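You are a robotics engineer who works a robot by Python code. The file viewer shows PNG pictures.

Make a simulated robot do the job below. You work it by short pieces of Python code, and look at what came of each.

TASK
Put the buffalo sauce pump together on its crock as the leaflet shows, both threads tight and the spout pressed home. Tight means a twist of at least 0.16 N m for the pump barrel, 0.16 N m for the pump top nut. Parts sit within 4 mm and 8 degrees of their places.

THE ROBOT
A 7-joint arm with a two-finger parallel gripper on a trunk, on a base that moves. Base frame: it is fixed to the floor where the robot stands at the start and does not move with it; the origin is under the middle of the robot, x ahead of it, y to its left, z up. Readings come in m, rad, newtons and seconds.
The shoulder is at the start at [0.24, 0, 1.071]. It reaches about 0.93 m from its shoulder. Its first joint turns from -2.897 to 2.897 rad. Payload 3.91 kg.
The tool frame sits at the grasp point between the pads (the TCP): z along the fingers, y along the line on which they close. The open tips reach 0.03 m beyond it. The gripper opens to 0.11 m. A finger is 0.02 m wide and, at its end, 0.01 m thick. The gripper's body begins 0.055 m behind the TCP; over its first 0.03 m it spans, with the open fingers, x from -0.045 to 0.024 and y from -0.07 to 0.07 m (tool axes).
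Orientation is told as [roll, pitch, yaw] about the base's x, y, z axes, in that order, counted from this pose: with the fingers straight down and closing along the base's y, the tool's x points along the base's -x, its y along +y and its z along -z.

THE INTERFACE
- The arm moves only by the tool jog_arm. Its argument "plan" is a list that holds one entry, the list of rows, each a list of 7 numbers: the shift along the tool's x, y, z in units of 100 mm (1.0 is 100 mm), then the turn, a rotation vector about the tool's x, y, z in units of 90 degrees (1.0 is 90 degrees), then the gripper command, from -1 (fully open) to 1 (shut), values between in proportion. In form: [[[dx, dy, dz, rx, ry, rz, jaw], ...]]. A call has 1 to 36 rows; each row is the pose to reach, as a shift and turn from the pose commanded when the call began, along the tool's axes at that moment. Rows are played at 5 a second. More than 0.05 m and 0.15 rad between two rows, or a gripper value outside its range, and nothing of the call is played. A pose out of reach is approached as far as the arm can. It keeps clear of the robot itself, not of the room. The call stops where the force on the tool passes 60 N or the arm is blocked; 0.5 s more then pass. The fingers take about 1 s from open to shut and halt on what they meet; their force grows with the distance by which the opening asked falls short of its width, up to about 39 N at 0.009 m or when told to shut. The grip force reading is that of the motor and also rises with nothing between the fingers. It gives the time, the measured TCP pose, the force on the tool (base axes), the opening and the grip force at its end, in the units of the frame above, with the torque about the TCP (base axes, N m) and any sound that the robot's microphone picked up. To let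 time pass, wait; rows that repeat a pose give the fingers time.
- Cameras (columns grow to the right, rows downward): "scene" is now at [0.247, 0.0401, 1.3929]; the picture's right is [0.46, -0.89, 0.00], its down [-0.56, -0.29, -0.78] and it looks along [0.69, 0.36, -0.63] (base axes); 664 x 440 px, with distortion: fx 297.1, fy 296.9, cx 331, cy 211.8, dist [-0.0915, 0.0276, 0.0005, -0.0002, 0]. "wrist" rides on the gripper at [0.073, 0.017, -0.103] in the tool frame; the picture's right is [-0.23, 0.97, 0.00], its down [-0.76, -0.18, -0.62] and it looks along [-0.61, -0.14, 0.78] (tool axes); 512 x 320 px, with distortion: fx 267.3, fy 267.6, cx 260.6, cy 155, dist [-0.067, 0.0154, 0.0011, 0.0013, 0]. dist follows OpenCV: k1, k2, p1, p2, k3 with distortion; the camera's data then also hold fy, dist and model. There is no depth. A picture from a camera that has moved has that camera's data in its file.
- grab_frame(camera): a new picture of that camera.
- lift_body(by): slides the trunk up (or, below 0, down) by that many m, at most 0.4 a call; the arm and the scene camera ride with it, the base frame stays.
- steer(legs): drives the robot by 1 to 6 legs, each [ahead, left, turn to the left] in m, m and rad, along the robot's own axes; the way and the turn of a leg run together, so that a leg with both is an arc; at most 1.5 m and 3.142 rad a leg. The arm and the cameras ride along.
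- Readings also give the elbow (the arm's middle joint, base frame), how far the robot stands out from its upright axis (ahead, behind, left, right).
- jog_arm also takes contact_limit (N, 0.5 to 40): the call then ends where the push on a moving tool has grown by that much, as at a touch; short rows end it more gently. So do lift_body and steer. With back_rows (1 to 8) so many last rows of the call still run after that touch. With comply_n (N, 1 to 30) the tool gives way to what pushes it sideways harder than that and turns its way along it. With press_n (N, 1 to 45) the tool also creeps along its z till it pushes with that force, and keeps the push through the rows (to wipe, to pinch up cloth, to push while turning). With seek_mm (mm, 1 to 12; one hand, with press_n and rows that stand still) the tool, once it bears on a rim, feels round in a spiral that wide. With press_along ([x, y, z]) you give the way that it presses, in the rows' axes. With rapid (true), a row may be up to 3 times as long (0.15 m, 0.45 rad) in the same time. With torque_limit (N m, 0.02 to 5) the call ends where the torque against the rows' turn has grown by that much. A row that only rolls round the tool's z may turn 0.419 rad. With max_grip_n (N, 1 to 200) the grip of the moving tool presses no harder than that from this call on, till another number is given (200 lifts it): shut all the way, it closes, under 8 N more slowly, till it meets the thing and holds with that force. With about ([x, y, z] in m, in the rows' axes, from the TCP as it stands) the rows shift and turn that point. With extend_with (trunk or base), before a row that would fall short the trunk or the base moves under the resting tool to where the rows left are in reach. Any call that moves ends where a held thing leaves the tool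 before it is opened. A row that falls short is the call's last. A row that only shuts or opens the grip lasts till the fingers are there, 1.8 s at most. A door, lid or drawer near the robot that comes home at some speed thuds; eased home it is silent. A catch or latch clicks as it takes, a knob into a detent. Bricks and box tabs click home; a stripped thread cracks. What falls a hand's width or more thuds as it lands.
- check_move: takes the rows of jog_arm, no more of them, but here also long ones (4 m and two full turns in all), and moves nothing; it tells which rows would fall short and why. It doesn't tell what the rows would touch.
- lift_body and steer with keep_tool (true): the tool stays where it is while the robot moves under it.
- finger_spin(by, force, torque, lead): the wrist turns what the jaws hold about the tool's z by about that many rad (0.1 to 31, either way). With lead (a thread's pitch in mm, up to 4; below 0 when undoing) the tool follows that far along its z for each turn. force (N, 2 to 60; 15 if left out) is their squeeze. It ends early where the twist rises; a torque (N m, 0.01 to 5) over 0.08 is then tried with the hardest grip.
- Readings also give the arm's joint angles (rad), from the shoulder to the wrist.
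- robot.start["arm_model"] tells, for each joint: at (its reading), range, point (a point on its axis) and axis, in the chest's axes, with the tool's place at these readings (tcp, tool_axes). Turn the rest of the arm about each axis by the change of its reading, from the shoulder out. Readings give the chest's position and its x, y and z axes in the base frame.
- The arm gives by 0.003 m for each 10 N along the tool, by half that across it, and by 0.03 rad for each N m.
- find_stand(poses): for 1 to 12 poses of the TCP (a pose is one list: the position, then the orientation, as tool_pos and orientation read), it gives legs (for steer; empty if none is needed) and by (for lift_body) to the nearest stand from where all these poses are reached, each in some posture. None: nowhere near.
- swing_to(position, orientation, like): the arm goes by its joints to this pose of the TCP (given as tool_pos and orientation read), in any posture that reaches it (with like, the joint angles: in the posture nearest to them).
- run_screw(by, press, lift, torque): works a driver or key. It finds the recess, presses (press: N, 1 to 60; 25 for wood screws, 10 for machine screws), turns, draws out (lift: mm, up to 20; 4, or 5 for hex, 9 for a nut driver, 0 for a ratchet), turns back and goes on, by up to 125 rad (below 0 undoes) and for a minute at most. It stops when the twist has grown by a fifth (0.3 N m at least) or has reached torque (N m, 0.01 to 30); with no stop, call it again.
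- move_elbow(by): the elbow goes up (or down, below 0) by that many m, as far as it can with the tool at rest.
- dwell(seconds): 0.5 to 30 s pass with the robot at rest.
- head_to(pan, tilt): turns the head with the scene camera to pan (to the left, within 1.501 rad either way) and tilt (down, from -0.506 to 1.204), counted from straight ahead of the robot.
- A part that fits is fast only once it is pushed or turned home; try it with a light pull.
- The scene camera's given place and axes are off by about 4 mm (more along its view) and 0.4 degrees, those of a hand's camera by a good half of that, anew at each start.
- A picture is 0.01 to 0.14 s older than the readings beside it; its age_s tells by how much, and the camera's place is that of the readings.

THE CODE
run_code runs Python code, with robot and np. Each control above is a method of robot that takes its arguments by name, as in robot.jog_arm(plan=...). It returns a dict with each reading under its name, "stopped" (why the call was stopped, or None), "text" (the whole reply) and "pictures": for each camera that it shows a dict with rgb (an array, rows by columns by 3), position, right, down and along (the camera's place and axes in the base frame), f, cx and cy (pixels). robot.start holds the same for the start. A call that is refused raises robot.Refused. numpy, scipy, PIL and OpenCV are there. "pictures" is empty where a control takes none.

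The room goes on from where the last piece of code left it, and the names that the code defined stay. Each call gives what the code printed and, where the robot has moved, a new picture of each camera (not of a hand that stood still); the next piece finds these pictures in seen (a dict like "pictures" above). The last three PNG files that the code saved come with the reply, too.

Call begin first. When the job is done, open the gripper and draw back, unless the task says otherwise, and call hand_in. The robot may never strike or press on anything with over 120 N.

Request:
begin()

```text
The code runs in /workdir/runs/start0.
time: 0.0
tool_pos: [0.3713, 0.3953, 1.1959]
orientation: [-0.001, -0.001, -0.001]
wrist_force: [0.0, -0.1, -0.9]
torque: [0.04, 0.01, 0.0]
gripper_width: 0.1099
finger_force: 0.0
joint angles: [-0.251, 2.058, -1.082, 1.688, -0.99, 1.937, -0.969]
elbow: [0.5349, 0.1037, 1.2533]
trunk travel left (down, up): [-0.586, 0.097]
robot x, y, heading: [0.0006, 0.0035, -0.008]
stands out: [0.608, 0.34, 0.465, 0.34]
chest position: [0.1399, 0.0003, 1.0712]
chest axes: [[1.0, 0.0, 0.0], [0.0, 1.0, 0.0], [0.0, 0.0, 1.0]]
head pan, tilt: [0.48, 0.677]
at 0 s; pictures: scene, wrist
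```

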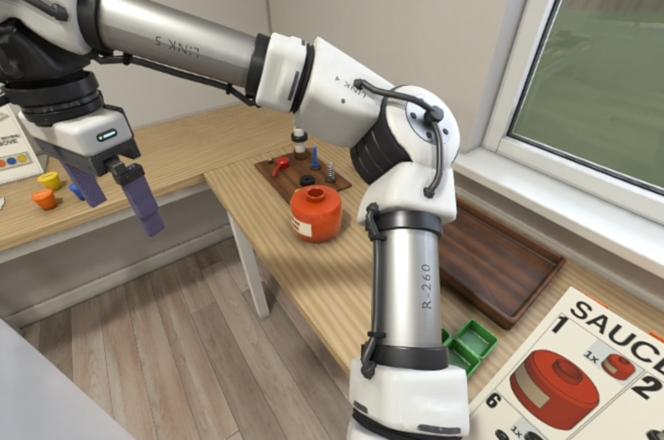

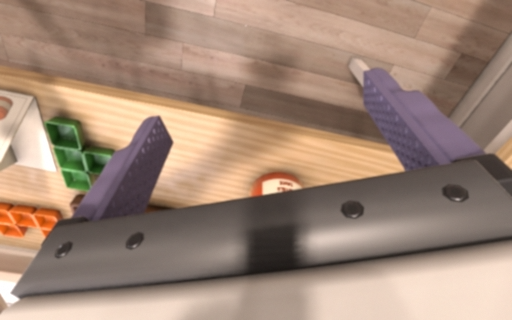

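```python
import json
s=robot.start
for k,v in s.items():
    if k not in('pictures',): print(k, v)
for c,p in s['pictures'].items():
    print(c,{k:v for k,v in p.items() if k!='rgb'})
r=robot.head_to(pan=-0.5,tilt=0.75)
print(r['text'])
```

```text
stopped None
text time: 0.0
tool_pos: [0.3713, 0.3953, 1.1959]
orientation: [-0.001, -0.001, -0.001]
wrist_force: [0.0, -0.1, -0.9]
torque: [0.04, 0.01, 0.0]
gripper_width: 0.1099
finger_force: 0.0
joint angles: [-0.251, 2.058, -1.082, 1.688, -0.99, 1.937, -0.969]
elbow: [0.5349, 0.1037, 1.2533]
trunk travel left (down, up): [-0.586, 0.097]
robot x, y, heading: [0.0006, 0.0035, -0.008]
stands out: [0.608, 0.34, 0.465, 0.34]
chest position: [0.1399, 0.0003, 1.0712]
chest axes: [[1.0, 0.0, 0.0], [0.0, 1.0, 0.0], [0.0, 0.0, 1.0]]
head pan, tilt: [0.48, 0.677]
time 0.0
tool_pos [0.3713, 0.3953, 1.1959]
orientation [-0.001, -0.001, -0.001]
wrist_force [0.0, -0.1, -0.9]
torque [0.04, 0.01, 0.0]
gripper_width 0.1099
finger_force 0.0
joint angles [-0.251, 2.058, -1.082, 1.688, -0.99, 1.937, -0.969]
elbow [0.5349, 0.1037, 1.2533]
trunk travel left (down, up) [-0.586, 0.097]
robot x, y, heading [0.0006, 0.0035, -0.008]
stands out [0.608, 0.34, 0.465, 0.34]
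chest position [0.1399, 0.0003, 1.0712]
chest axes [[1.0, 0.0, 0.0], [0.0, 1.0, 0.0], [0.0, 0.0, 1.0]]
head pan, tilt [0.48, 0.677]
arm_model {'at': [-0.25115, 2.05774, -1.08141, 1.68721, -0.98873, 1.93662, -0.96901], 'range': [[-2.86234, 2.86234], [-1.15192, 2.16421], [-2.56563, 2.56563], [0.03491, 2.56563], [-2.86234, 2.86234], [-2.00713, 2.00713], [-3.00197, 3.00197]], 'point': [[0.1, 0.0, 0.1], [0.1, 0.0, 0.0], [0.1925, 0.0237, 0.0505], [0.3929, 0.1073, 0.1831], [0.3602, 0.2069, 0.2425], [0.2308, 0.3952, 0.3302], [0.2307, 0.3953, 0.2602]], 'axis': [[0.0, 0.0, -1.0], [0.2485, -0.9686, 0.0], [0.856, 0.2196, 0.4679], [-0.2832, -0.558, 0.78], [-0.5288, 0.7694, 0.3583], [-0.824, -0.5665, 0.0002], [-0.0005, 0.0003, -1.0]], 'slides': [False, False, False, False, False, False, False], 'tcp': [0.2307, 0.3953, 0.1252], 'tool_axes': [[-1.0, -0.0005, 0.0005], [-0.0005, 1.0, 0.0003], [-0.0005, 0.0003, -1.0]]}
scene {'position': array([0.247 , 0.0401, 1.3929]), 'right': array([ 0.4619, -0.8869,  0.    ]), 'down': array([-0.5552, -0.2892, -0.7798]), 'along': array([ 0.6917,  0.3602, -0.626 ]), 'f': 297.1, 'cx': 331.0, 'cy': 211.8, 'fy': 296.9, 'dist': array([-0.0915,  0.0276,  0.0005, -0.0002,  0.    ]), 'model': 'radial', 'age_s': 0.08}
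wrist {'position': array([0.2971, 0.4123, 1.2985]), 'right': array([2.283e-01, 9.736e-01, 3.000e-04]), 'down': array([ 0.7625, -0.179 ,  0.6217]), 'along': array([ 0.6054, -0.1417, -0.7832]), 'f': 267.3, 'cx': 260.6, 'cy': 155.0, 'fy': 267.6, 'dist': array([-0.067 ,  0.0154,  0.0011,  0.0013,  0.    ]), 'model': 'radial', 'age_s': 0.101}
time: 1.6
tool_pos: [0.3713, 0.3953, 1.1959]
orientation: [-0.001, -0.001, -0.001]
wrist_force: [0.1, -0.9, -0.3]
torque: [0.03, 0.03, 0.06]
gripper_width: 0.1099
finger_force: 0.0
joint angles: [-0.251, 2.058, -1.082, 1.688, -0.99, 1.937, -0.969]
elbow: [0.5349, 0.1037, 1.2533]
trunk travel left (down, up): [-0.586, 0.097]
robot x, y, heading: [0.0006, 0.0035, -0.008]
stands out: [0.608, 0.34, 0.465, 0.34]
chest position: [0.1399, 0.0003, 1.0712]
chest axes: [[1.0, 0.0, 0.0], [0.0, 1.0, 0.0], [0.0, 0.0, 1.0]]
head pan, tilt: [-0.501, 0.75]
at 2 s; pictures: scene, wrist
```

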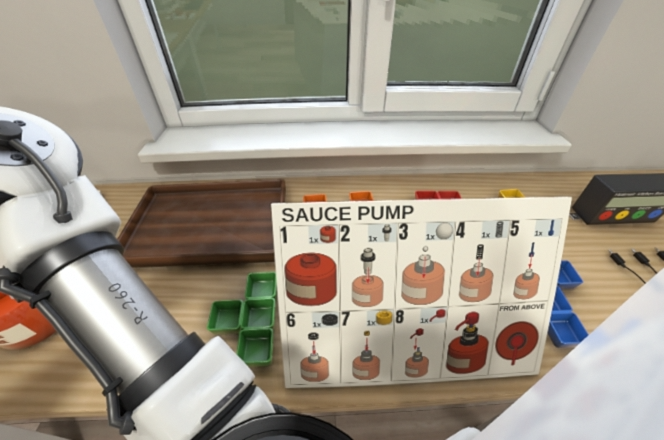

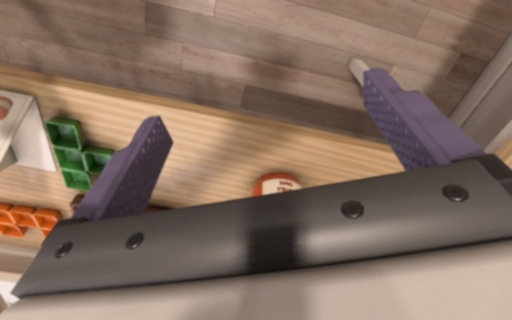

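```python
from PIL import Image
import cv2
from scipy.spatial.transform import Rotation as Rot
def crop(p,box,name,scale=4):
    rgb=p['rgb'] if isinstance(p,dict) else p
    im=Image.fromarray(np.asarray(rgb).astype(np.uint8)).crop(box)
    im=im.resize((int(im.width*scale),int(im.height*scale)),Image.LANCZOS); im.save(name); return im
print(seen.keys())
crop(seen['scene'],(265,190,580,395),'leaf.png',4)
crop(robot.start['pictures']['scene'],(240,110,370,250),'parts.png',7)
```

```text
dict_keys(['scene', 'wrist'])
at 2 s; pictures: leaf.png, parts.png
```

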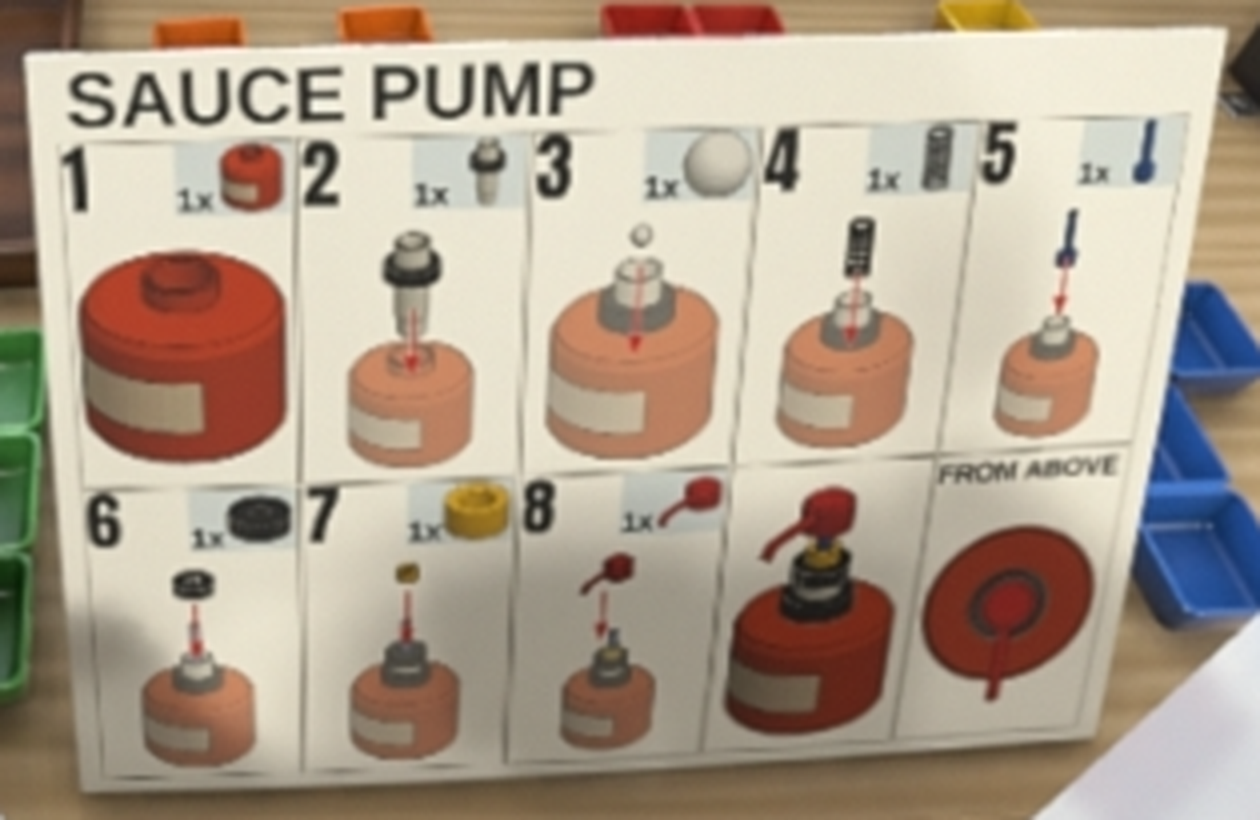

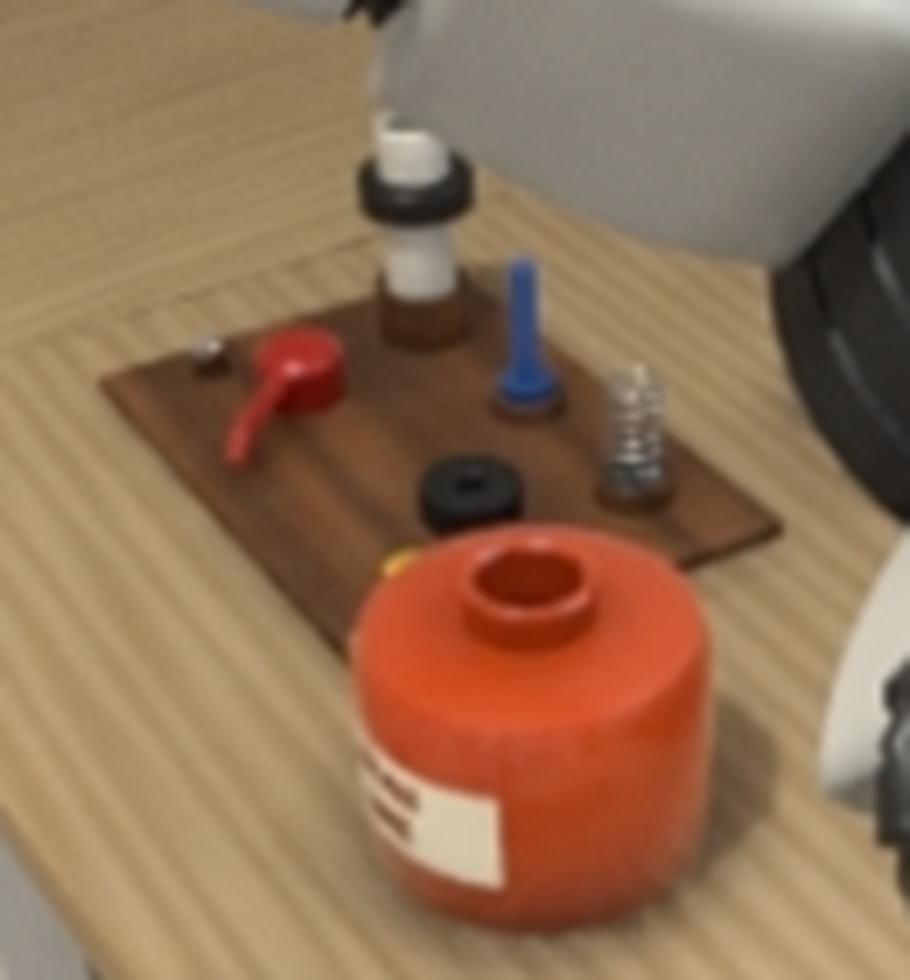

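```python
def Kd(p):
    return np.array([[p['f'],0,p['cx']],[0,p.get('fy',p['f']),p['cy']],[0,0,1.]]), np.array(p['dist'],float)
def Rc(p): return np.stack([p['right'],p['down'],p['along']],1)
def ray(p,u,v):
    K,d=Kd(p)
    n=cv2.undistortPointsIter(np.array([[[u,v]]],float),K,d,None,None,(cv2.TERM_CRITERIA_COUNT,50,0))[0,0]
    r=Rc(p)@np.array([n[0],n[1],1.]); return np.array(p['position']),r/np.linalg.norm(r)
def onz(p,u,v,z):
    o,r=ray(p,u,v); return o+r*(z-o[2])/r[2]
def proj(p,X):
    X=np.atleast_2d(np.array(X,float)); K,d=Kd(p)
    Xc=(X-p['position'])@Rc(p)
    uv,_=cv2.projectPoints(Xc,np.zeros(3),np.zeros(3),K,d); return uv[:,0,:].squeeze()
def tri(obs):
    A=np.zeros((3,3));b=np.zeros(3); rs=[]
    for p,u,v in obs:
        o,r=ray(p,u,v); M=np.eye(3)-np.outer(r,r); A+=M;b+=M@o; rs.append((o,M))
    X=np.linalg.solve(A,b); return X,[round(float(np.linalg.norm(M@(X-o))),4) for o,M in rs]
S0=robot.start['pictures']['scene']; W0=robot.start['pictures']['wrist']; S1=seen['scene']
print(tri([(S0,302,226),(W0,280,187)]))
for z in (0.7,0.75,0.8,0.85,0.9):
    print(z,onz(S0,205,173,z),onz(S0,350,375,z),onz(W0,0,66,z),onz(W0,370,137,z))
print(tri([(S0,474,322),(S1,225,302)]))
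r=robot.head_to(pan=0.75,tilt=0.7)
```

```text
(array([0.70322234, 0.36021194, 0.8997537 ]), [0.0034, 0.0034])
0.7 [0.99834645 1.0770424  0.7       ] [0.51271079 0.1302671  0.7       ] [ 0.35443973 -0.23786456  0.7       ] [0.76678318 0.61018289 0.7       ]
0.75 [0.94412893 1.00221614 0.75      ] [0.49353697 0.12376059 0.75      ] [ 0.34964944 -0.18354839  0.75      ] [0.72754481 0.59365132 0.75      ]
0.8 [0.8899114  0.92738987 0.8       ] [0.47436315 0.11725409 0.8       ] [ 0.34485915 -0.12923222  0.8       ] [0.68830645 0.57711975 0.8       ]
0.85 [0.83569388 0.8525636  0.85      ] [0.45518933 0.11074759 0.85      ] [ 0.34006887 -0.07491605  0.85      ] [0.64906809 0.56058818 0.85      ]
0.9 [0.78147635 0.77773734 0.9       ] [0.43601551 0.10424109 0.9       ] [ 0.33527858 -0.02059988  0.9       ] [0.60982973 0.54405661 0.9       ]
(array([ 0.4419642 , -0.01719434,  1.12053053]), [0.0111, 0.0111])
at 3 s; pictures: scene, wrist
```

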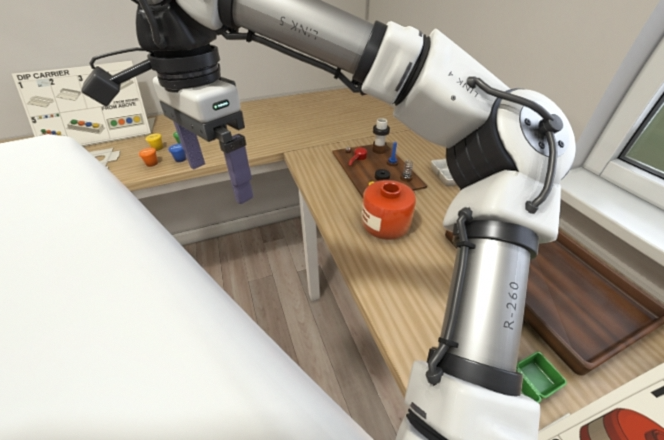

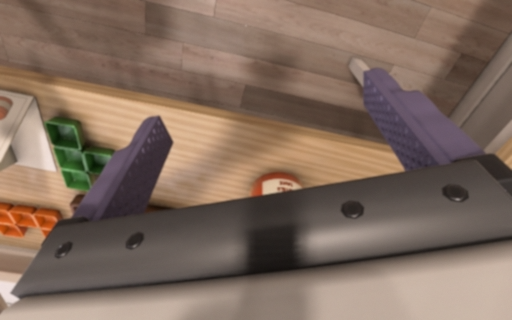

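```python
S2=seen['scene']
ims=[]
for pan,tilt in [(1.4,0.7),(-1.3,0.7),(0.0,1.1),(-0.5,0.85)]:
    r=robot.head_to(pan=pan,tilt=tilt)
    p=r['pictures'].get('scene') or robot.grab_frame(camera='scene')['pictures']['scene']
    ims.append(p)
im=np.vstack([np.hstack([ims[0]['rgb'],ims[1]['rgb']]),np.hstack([ims[2]['rgb'],ims[3]['rgb']])])
Image.fromarray(im).save('around.png')
for z in (0.72,0.76,0.8):
    print(z,onz(S1,286,388,z),onz(S1,538,374,z))
print(r.keys())
```

```text
0.72 [ 0.45065143 -0.04826133  0.72      ] [ 0.20745459 -0.52927973  0.72      ]
0.76 [ 0.43822297 -0.04777767  0.76      ] [ 0.2096172  -0.49993641  0.76      ]
0.8 [ 0.42579451 -0.04729402  0.8       ] [ 0.21177982 -0.4705931   0.8       ]
dict_keys(['stopped', 'text', 'time', 'tool_pos', 'orientation', 'wrist_force', 'torque', 'gripper_width', 'finger_force', 'joint angles', 'elbow', 'trunk travel left (down, up)', 'robot x, y, heading', 'stands out', 'chest position', 'chest axes', 'head pan, tilt', 'pictures'])
at 11 s; pictures: scene, wrist, around.png
```

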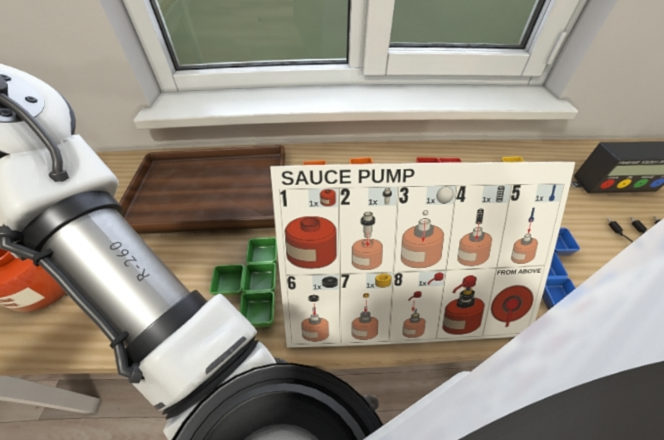

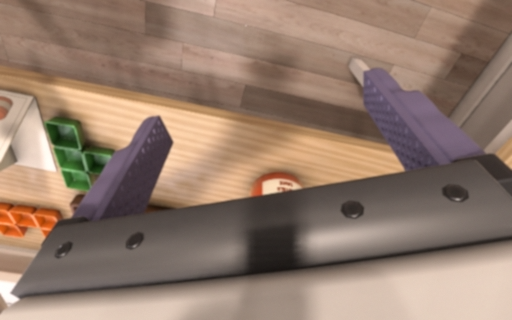

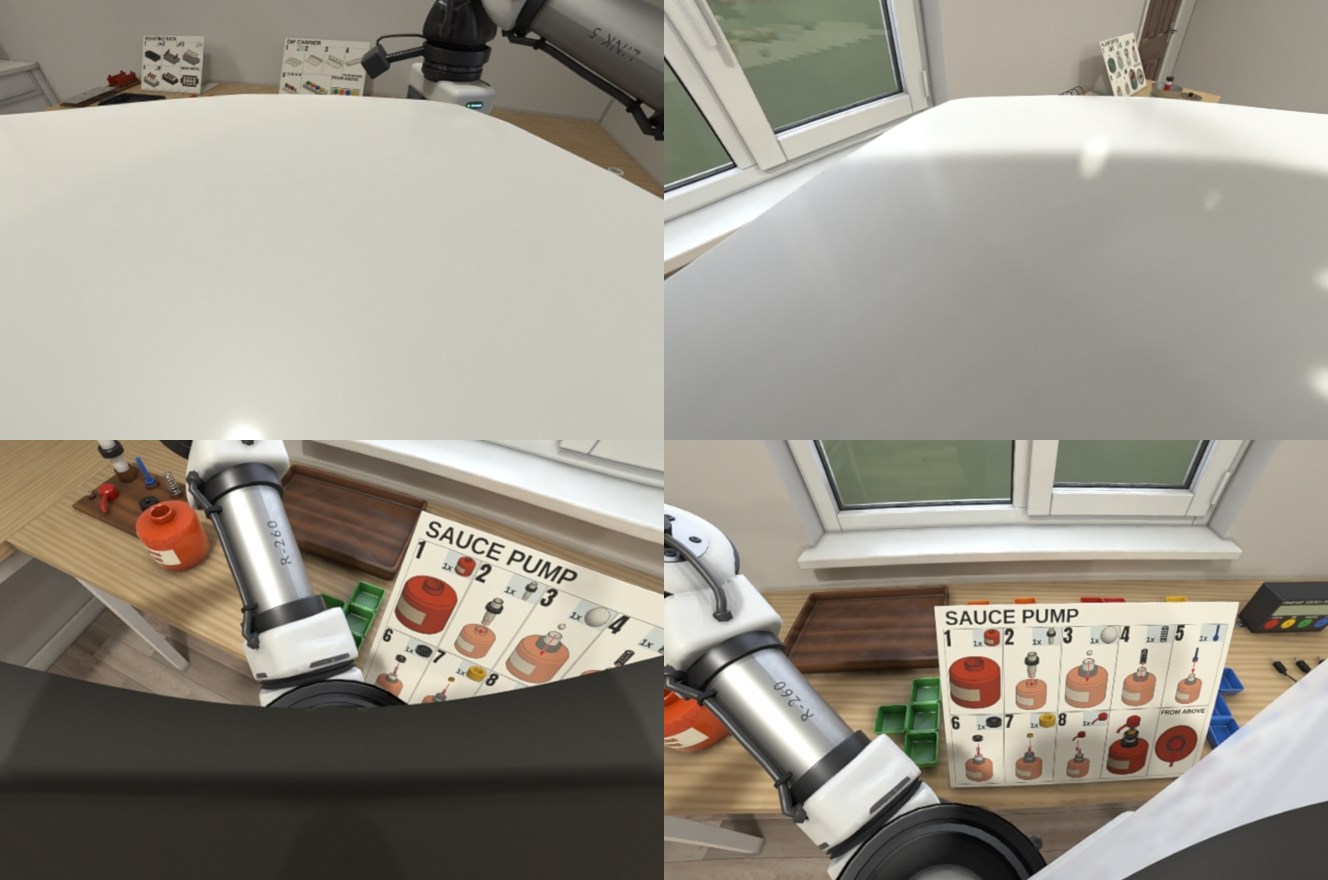

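```python
R0=np.diag([-1.,1,-1])
def Rof(o): return Rot.from_euler('xyz',o).as_matrix()@R0
def oof(R): return Rot.from_matrix(R@R0.T).as_euler('xyz')
class St: pass
st=St(); st.jaw=-1; st.last=None
def upd(r,quiet=False):
    st.last=r; st.p=np.array(r['tool_pos']); st.R=Rof(r['orientation'])
    if not quiet: rep(r)
    return r
def rep(r):
    print('t',r['time'],'p',r['tool_pos'],'o',r['orientation'],'F',r['wrist_force'],'T',r['torque'],'w',r['gripper_width'],'gf',r['finger_force'],'stop',r['stopped'],'q',r['joint angles'])
    known=('time','tool_pos','orientation','wrist_force','torque','gripper_width','finger_force','joint angles','elbow','trunk travel','robot x','stands out','chest','head pan')
    for l in r['text'].split('\n'):
        if l.strip() and not l.startswith(known): print('   >>',l)
upd(r)
st.cp=st.p.copy(); st.cR=st.R.copy()
def sync(): st.cp=st.p.copy(); st.cR=st.R.copy()
def jw(w): return float(np.clip(1-2*w/0.11,-1,1))
def rows_to(p,R,jaw,step,astep,n=None,hold=0):
    d=st.cR.T@(np.array(p)-st.cp); rv=Rot.from_matrix(st.cR.T@R).as_rotvec()
    if n is None: n=max(1,int(np.ceil(max(np.linalg.norm(d)/step,np.linalg.norm(rv)/astep))))
    rows=[[*(d*(i/n)/0.1),*(rv*(i/n)/(np.pi/2)),jaw] for i in range(1,n+1)]
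    rows+= [rows[-1]]*hold
    return [[float(x) for x in r] for r in rows]
def goto(p=None,R=None,jaw=None,step=0.03,astep=0.1,hold=0,quiet=False,**kw):
    p=st.cp.copy() if p is None else np.array(p,float)
    R=st.cR.copy() if R is None else (Rof(R) if np.size(R)==3 else R)
    if jaw is not None: st.jaw=jaw
    while True:
        rows=rows_to(p,R,st.jaw,step,astep,hold=hold)
        part=len(rows)>36
        if part: rows=rows[:30]
        r=robot.jog_arm(plan=[rows],**kw); upd(r,quiet or part)
        l=np.array(rows[-1])
        if r['stopped'] or any(k in kw for k in('press_n','comply_n')):
            sync()
            if part or quiet: rep(r)
            return r
        st.cp=st.cp+st.cR@l[:3]*0.1; st.cR=st.cR@Rot.from_rotvec(l[3:6]*np.pi/2).as_matrix()
        if np.linalg.norm(st.cp-st.p)>0.006: print('!! off by',st.cp-st.p)
        if not part: return r
def chk(p,R):
    R=Rof(R) if np.size(R)==3 else R
    return robot.check_move(plan=[rows_to(p,R,st.jaw,0.1,0.3)])['text']
print(chk([0.6,0.42,1.15],[0,0,0]))
r=goto([0.6,0.42,1.15],[0,0,0])
robot.head_to(pan=0.6,tilt=0.7)
```

```text
t 10.9 p [0.3712, 0.3953, 1.1959] o [-0.001, -0.001, -0.001] F [0.3, 0.2, 0.2] T [0.02, 0.02, 0.01] w 0.1099 gf 0.0 stop None q [-0.251, 2.058, -1.082, 1.688, -0.99, 1.937, -0.969]
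every row is in reach
t 13.0 p [0.5968, 0.4191, 1.1496] o [0.001, 0.004, 0.002] F [0.3, 0.4, -0.3] T [-0.02, -0.02, 0.03] w 0.1099 gf 0.1 stop None q [-0.169, 1.957, -1.281, 1.271, -1.262, 1.944, -1.587]
   >> joints allow a turn about the tool's z of: [4.538, -1.396]
at 15 s; pictures: scene, wrist
```

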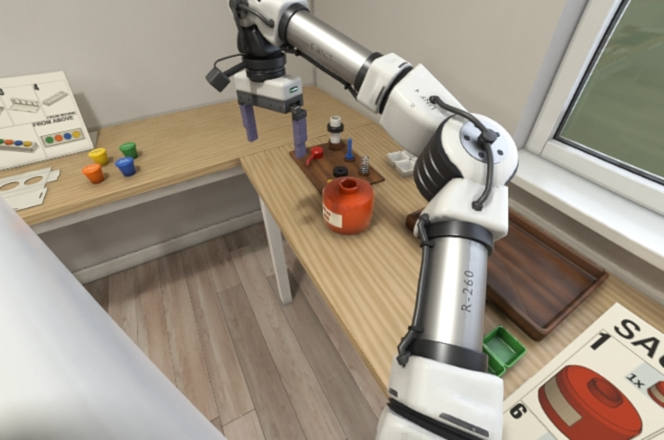

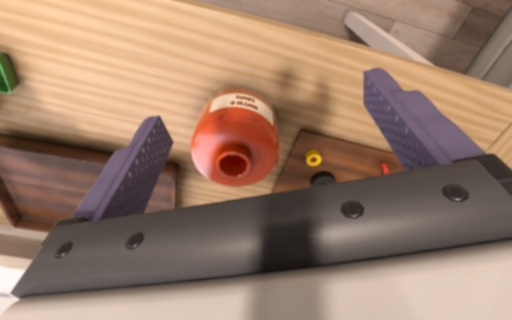

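```python
S3=seen['scene'];W3=seen['wrist']
print('mouth',tri([(S3,348,184),(W3,233,163)]))
print('spout tip',tri([(S3,307.5,165),(W3,384,165)]))
r=robot.dwell(seconds=0.5); upd(r)
print(chk([0.8,0.6,1.1],[0,0,0]))
r=goto([0.8,0.58,1.1],[0,0,0])
```

```text
mouth (array([0.7461962 , 0.34741854, 0.98001992]), [0.0039, 0.0039])
spout tip (array([0.89362841, 0.59008624, 0.87836016]), [0.0021, 0.0021])
t 15.2 p [0.5964, 0.419, 1.1498] o [0.001, -0.001, 0.002] F [0.4, -0.5, 0.1] T [-0.01, 0.02, -0.02] w 0.1099 gf 0.1 stop None q [-0.169, 1.957, -1.281, 1.274, -1.262, 1.943, -1.583]
   >> mean force: [0.48, 0.08, 0.29]
would fall short: row 2, 3 (row 2: the arm is stretched; short by 0.059 m and 0.0 rad; no clear posture reaches the last pose from here; it does with the base 0.141 m ahead and 0.141 to the left; with extend_with the robot looks for a place from which the rows are in reach)
t 16.8 p [0.6959, 0.4971, 1.1264] o [0.001, 0.001, 0.002] F [0.4, -0.3, 0.5] T [-0.03, 0.01, 0.02] w 0.1099 gf 0.1 stop None q [-0.735, 1.939, -1.539, 0.175, -1.534, 1.939, -2.22]
   >> out of reach, approached as far as the arm can: row 5 (row 5: the arm is stretched; short by 0.019 m and 0.0 rad)
   >> joints allow a turn about the tool's z of: [5.236, -0.873]
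!! off by [ 0.1041  0.0829 -0.0264]
at 17 s; pictures: scene, wrist
```

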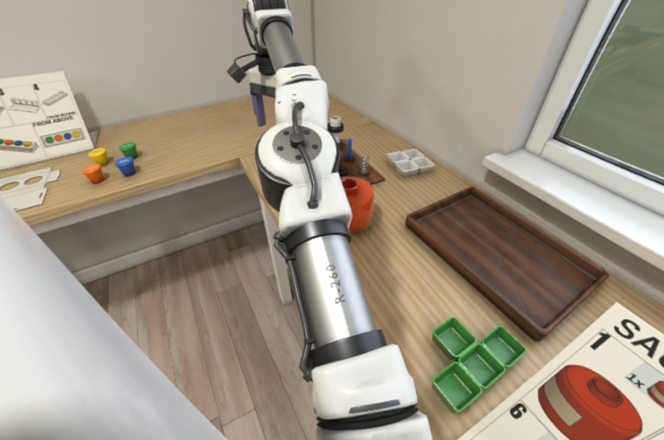

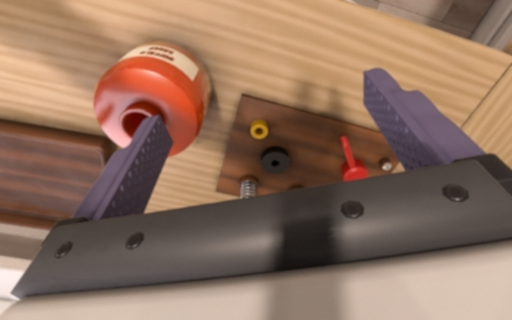

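```python
W4=seen['wrist'];S4=seen['scene']
sync()
print('yellow',tri([(W3,313.5,158),(W4,259.5,129)]))
print('board corner',tri([(W3,301,129),(W4,242,95)]))
print('spout tip',tri([(W3,384,165),(W4,343,138)]))
r=goto([0.5,0.40,1.25],[0,0,0])
r=robot.lift_body(by=-0.1); upd(r); sync()
L=[]
for pan,tilt in [(-0.55,0.7),(-0.4,0.5),(-0.2,0.35),(-0.1,0.55),(-0.3,0.3),(-0.05,0.3)]:
    r=robot.head_to(pan=pan,tilt=tilt)
    L.append(r['pictures'].get('scene') or robot.grab_frame(camera='scene')['pictures']['scene'])
im=np.vstack([np.hstack([L[0]['rgb'],L[1]['rgb']]),np.hstack([L[2]['rgb'],L[3]['rgb']]),np.hstack([L[4]['rgb'],L[5]['rgb']])])
Image.fromarray(im).save('around.png')
```

```text
yellow (array([0.84330587, 0.46191752, 0.87970764]), [0.0006, 0.0006])
board corner (array([0.78887592, 0.44817418, 0.86199208]), [0.0014, 0.0014])
spout tip (array([0.88741499, 0.58799339, 0.88284502]), [0.0009, 0.0009])
t 19.5 p [0.5012, 0.4003, 1.2481] o [0.01, 0.004, 0.0] F [-0.5, 0.5, 0.5] T [0.0, 0.02, -0.02] w 0.1099 gf 0.0 stop None q [-0.168, 2.154, -1.187, 1.33, -1.035, 2.012, -1.403]
   >> joints allow a turn about the tool's z of: [4.363, -1.571]
t 21.2 p [0.4994, 0.3999, 1.1484] o [0.008, 0.004, 0.0] F [-0.1, -0.5, -0.4] T [-0.03, 0.01, 0.01] w 0.1099 gf 0.0 stop None q [-0.166, 2.164, -1.194, 1.323, -1.026, 2.011, -1.408]
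at 29 s; pictures: scene, wrist, around.png
```

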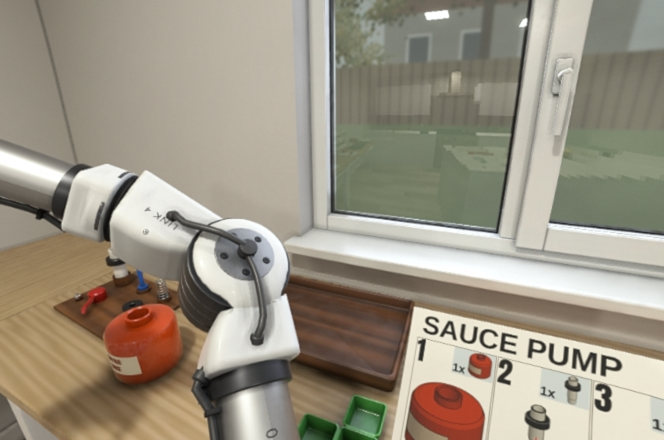

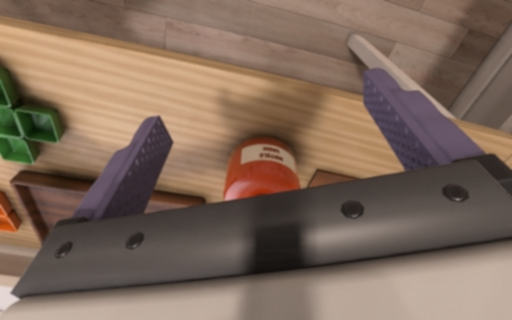

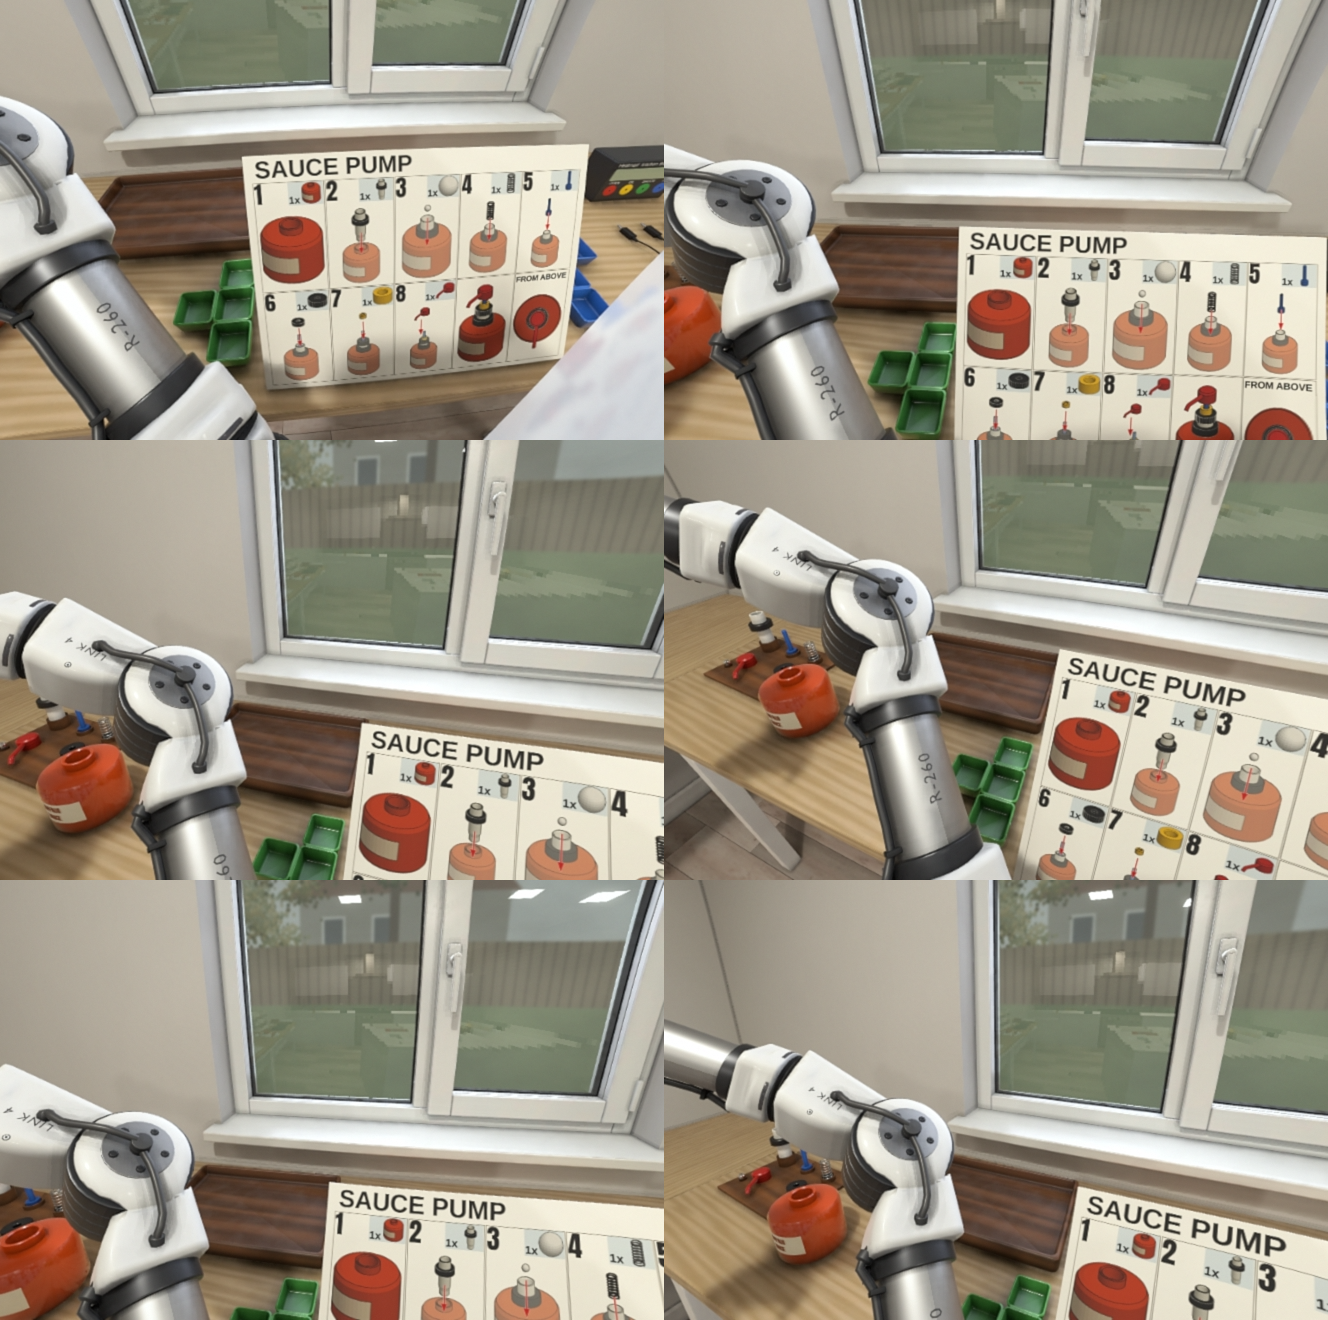

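```python
for pan,tilt in [(-0.35,0.62),(-0.42,0.58)]:
    r=robot.head_to(pan=pan,tilt=tilt)
    L.append(r['pictures'].get('scene') or robot.grab_frame(camera='scene')['pictures']['scene'])
crop(L[-2],(300,290,664,440),'leafA.png',4.2)
crop(L[1],(290,220,664,380),'leafB.png',4.2)
r=robot.lift_body(by=0.19); upd(r); sync()
print(r['text'])
r=robot.head_to(pan=0.7,tilt=0.75)
```

```text
t 34.0 p [0.5003, 0.399, 1.3374] o [0.01, 0.004, 0.0] F [-0.6, -0.6, 0.2] T [-0.04, -0.04, 0.0] w 0.1099 gf 0.2 stop None q [-0.166, 2.159, -1.19, 1.328, -1.03, 2.009, -1.405]
time: 34.0
tool_pos: [0.5003, 0.399, 1.3374]
orientation: [0.01, 0.004, 0.0]
wrist_force: [-0.6, -0.6, 0.2]
torque: [-0.04, -0.04, 0.0]
gripper_width: 0.1099
finger_force: 0.2
joint angles: [-0.166, 2.159, -1.19, 1.328, -1.03, 2.009, -1.405]
elbow: [0.5236, 0.081, 1.372]
trunk travel left (down, up): [-0.676, 0.007]
robot x, y, heading: [0.0006, 0.0035, -0.008]
stands out: [0.597, 0.34, 0.47, 0.34]
chest position: [0.1402, 0.0002, 1.1593]
chest axes: [[1.0, 0.0, -0.0001], [0.0, 1.0, 0.0], [0.0001, 0.0, 1.0]]
head pan, tilt: [-0.422, 0.579]
at 36 s; pictures: scene, wrist, leafA.png, leafB.png
```

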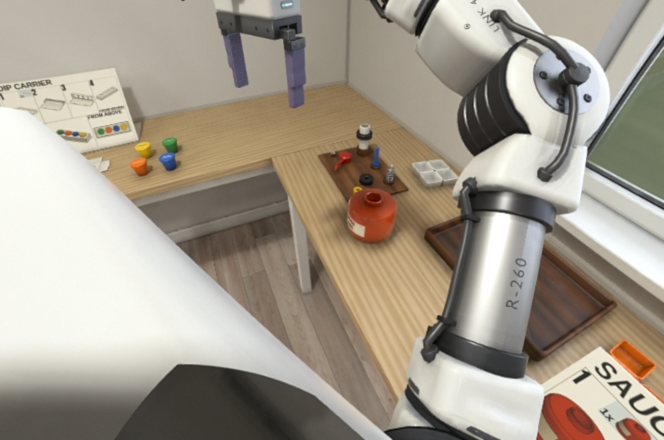

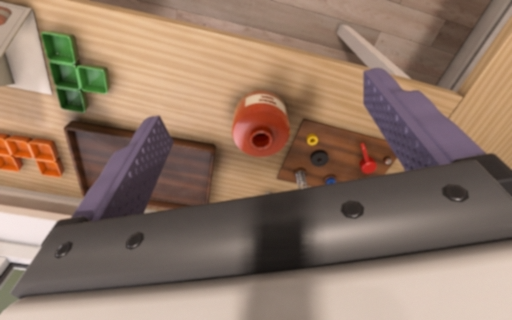

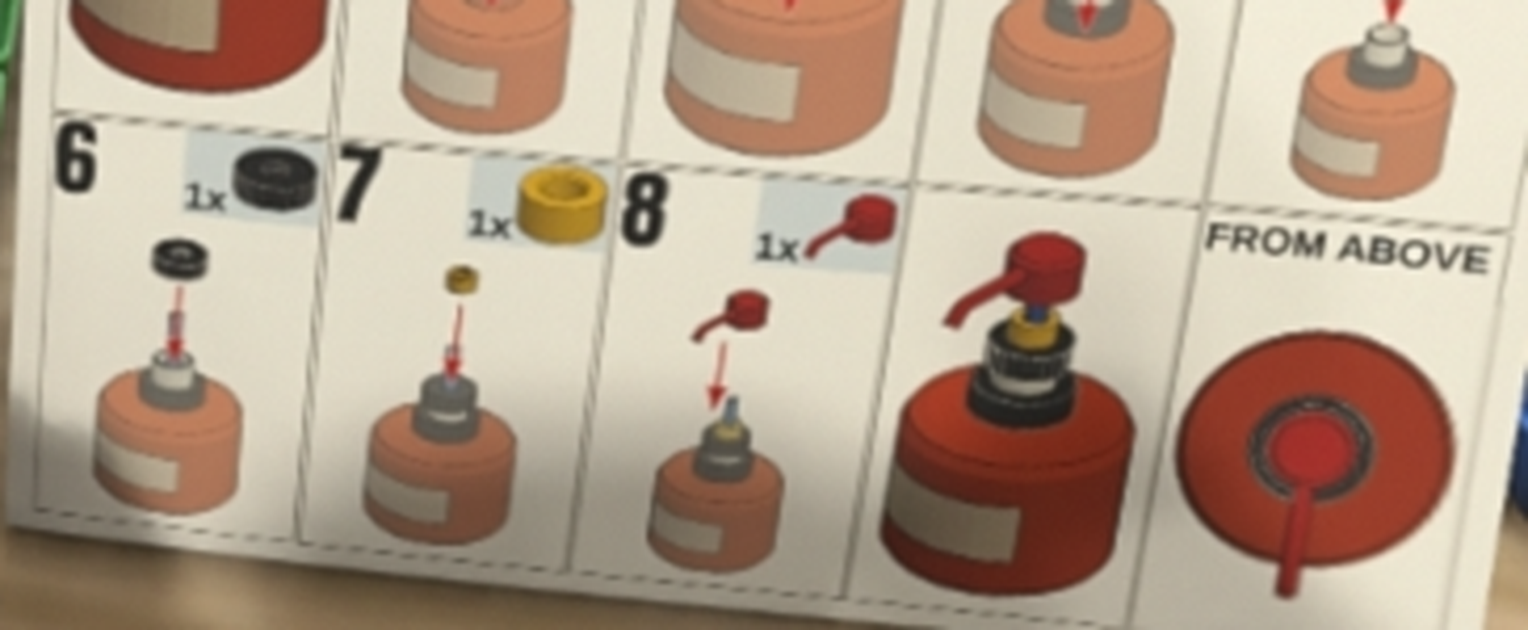

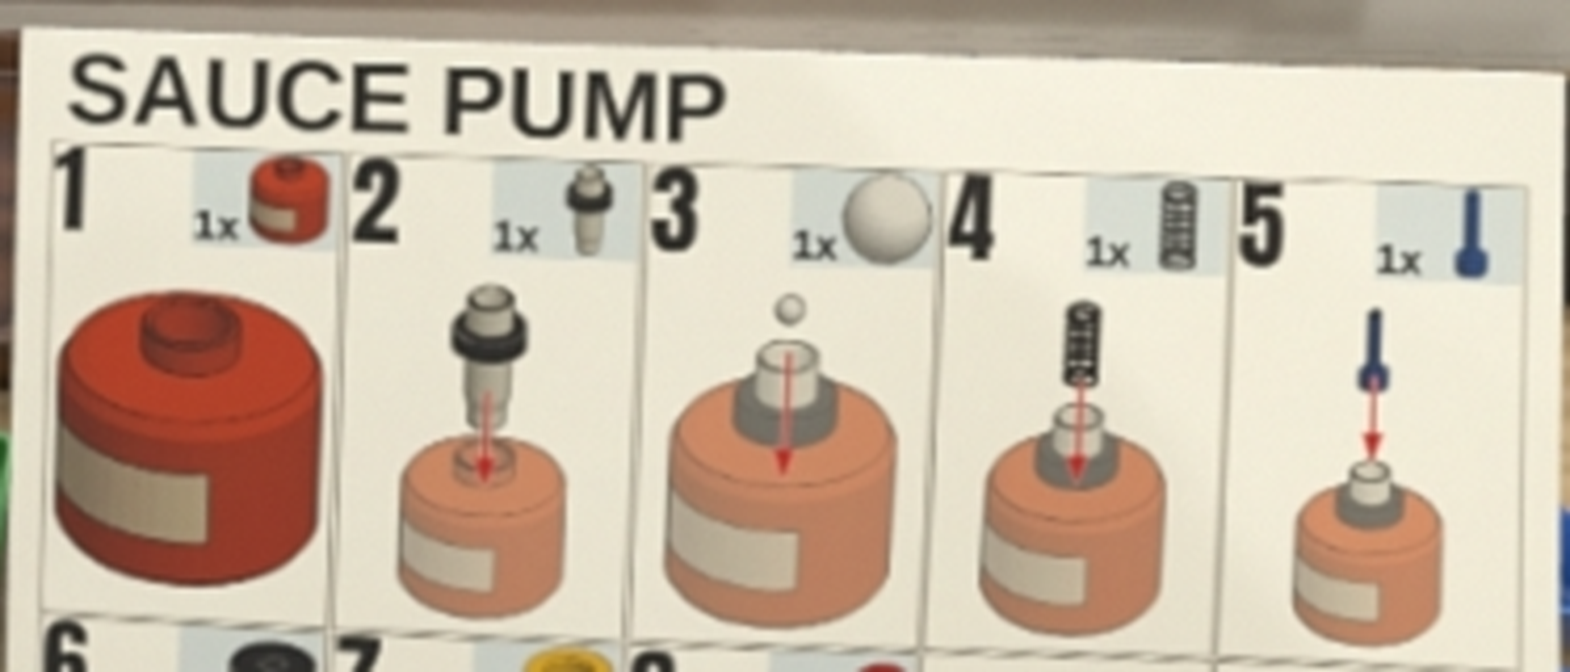

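```python
S5=seen['scene'];W5=seen['wrist']
ZT=0.857
A=onz(W5,70,0,ZT);B=onz(W5,462,96,ZT);print(A,B,np.arctan2(*(B-A)[[1,0]])-np.pi/2)
print(onz(S5,272,159,ZT),onz(S5,392,385,ZT),onz(S5,135,199,ZT))
print('leg foot',onz(S5,306,291,0),onz(W5,342,30,0))
h=np.arctan2(*(B-A)[[1,0]])-np.pi/2
U=np.array([np.cos(h),np.sin(h),0]);V=np.array([-np.sin(h),np.cos(h),0])
for n,X in dict(A=A,B=B,bench=onz(S5,135,199,ZT),crock=[0.746,0.347,0.98],yel=[0.843,0.462,0.88],ball=onz(W5,388,160,0.87),barrel=onz(S5,364,152,0.87),spring=onz(S5,390,182,0.87),leg=onz(S5,306,291,0)).items(): print(n,np.round([np.dot(X,U),np.dot(X,V)],3))
```

```text
[0.41345558 0.03878993 0.857     ] [0.81622814 0.84146688 0.857     ] -0.46507589385014514
[0.82351692 0.84316688 0.857     ] [0.44472701 0.07823975 0.857     ] [0.37007658 1.02165901 0.857     ]
leg foot [ 8.47930947e-01  7.56309090e-01 -2.22044605e-16] [0.84862238 0.75873535 0.        ]
A [0.352 0.22 ]
B [0.352 1.118]
bench [-0.127  1.079]
crock [0.511 0.645]
yel [0.546 0.791]
ball [0.572 1.03 ]
barrel [0.692 1.01 ]
spring [0.683 0.807]
leg [0.419 1.056]
at 36 s; pictures: none, as the robot has not moved
```

```python
r=robot.steer(legs=[[-0.05,0.02,0],[0,0,-0.457],[0.01,0.635,0]]); upd(r); sync(); print(r['text'])
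b=r['robot x, y, heading']; print(np.dot([b[0],b[1],0],U),np.dot([b[0],b[1],0],V))
r=robot.head_to(pan=0.35,tilt=0.85)
```

```text
t 42.9 p [0.857, 0.7249, 1.3376] o [0.008, 0.001, -0.448] F [-0.1, -0.9, 1.0] T [-0.01, 0.01, 0.01] w 0.1099 gf 0.1 stop None q [-0.166, 2.159, -1.192, 1.325, -1.03, 2.011, -1.407]
time: 42.9
tool_pos: [0.857, 0.7249, 1.3376]
orientation: [0.008, 0.001, -0.448]
wrist_force: [-0.1, -0.9, 1.0]
torque: [-0.01, 0.01, 0.01]
gripper_width: 0.1099
finger_force: 0.1
joint angles: [-0.166, 2.159, -1.192, 1.325, -1.03, 2.011, -1.407]
elbow: [0.7401, 0.4257, 1.3683]
trunk travel left (down, up): [-0.675, 0.008]
robot x, y, heading: [0.235, 0.5768, -0.445]
stands out: [0.597, 0.34, 0.47, 0.34]
chest position: [0.3583, 0.5206, 1.1599]
chest axes: [[0.902, -0.4317, 0.0001], [0.4317, 0.902, -0.0006], [0.0002, 0.0005, 1.0]]
head pan, tilt: [0.7, 0.75]
-0.04864932901245922 0.620931946985044
at 44 s; pictures: scene, wrist
```

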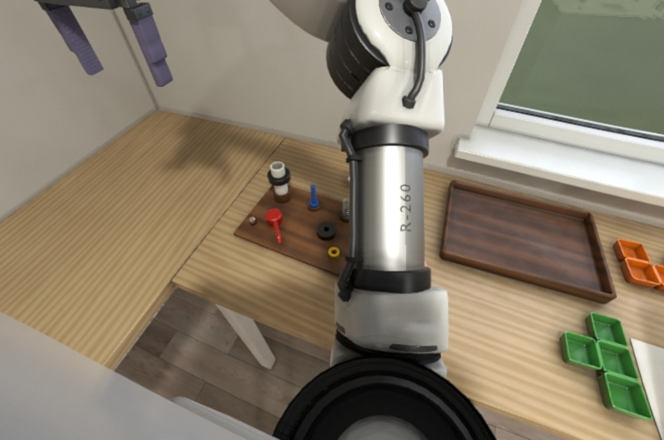

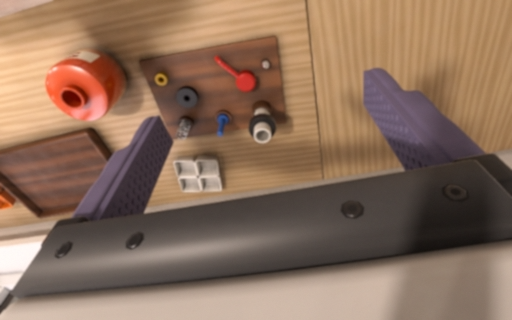

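```python
def P(u,v,z): return U*u+V*v+np.array([0,0,z])
def uvz(X): X=np.array(X); return np.round([X@U,X@V,X[2]],4)
def Y(a=0,pitch=0): return Rot.from_euler('z',h+a).as_matrix()@Rot.from_euler('y',pitch).as_matrix()@R0
def snap(c='wrist'):
    return robot.grab_frame(camera=c)['pictures'][c]
views=[]
def look(settle=0.5):
    r=robot.dwell(seconds=settle); upd(r,True)
    w=snap('wrist'); w['tp']=st.p.copy(); w['tR']=st.R.copy(); w['q']=np.array(r['joint angles']); views.append(w); return w
w=look()
print(chk(P(0.62,0.9,1.10),Y(0)))
r=goto(P(0.62,0.9,1.10),Y(0))
w=look(); print(uvz(st.p)); print(st.last['text'])
crop(w,(0,0,512,230),'w.png',3)
```

```text
every row is in reach
t 47.3 p [0.959, 0.5272, 1.0999] o [0.003, 0.0, -0.463] F [0.0, -1.1, -0.2] T [0.01, -0.03, 0.01] w 0.1099 gf 0.0 stop None q [0.326, 1.805, -1.401, 1.681, -1.316, 1.705, -1.731]
   >> joints allow a turn about the tool's z of: [4.887, -1.222]
[0.6206 0.9014 1.1002]
time: 47.8
tool_pos: [0.9589, 0.5273, 1.1002]
orientation: [0.003, 0.0, -0.463]
wrist_force: [0.1, -0.7, 0.4]
mean force: [0.02, -0.24, -0.26]
torque: [-0.01, -0.05, 0.0]
gripper_width: 0.1099
finger_force: 0.1
joint angles: [0.326, 1.805, -1.401, 1.682, -1.316, 1.705, -1.731]
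elbow: [0.7219, 0.2566, 1.2471]
trunk travel left (down, up): [-0.675, 0.008]
robot x, y, heading: [0.2349, 0.5766, -0.445]
stands out: [0.723, 0.34, 0.34, 0.34]
chest position: [0.3602, 0.5196, 1.1584]
chest axes: [[0.902, -0.4317, 0.0], [0.4317, 0.902, 0.0], [0.0, 0.0, 1.0]]
head pan, tilt: [0.351, 0.852]
at 48 s; pictures: scene, wrist, w.png
```

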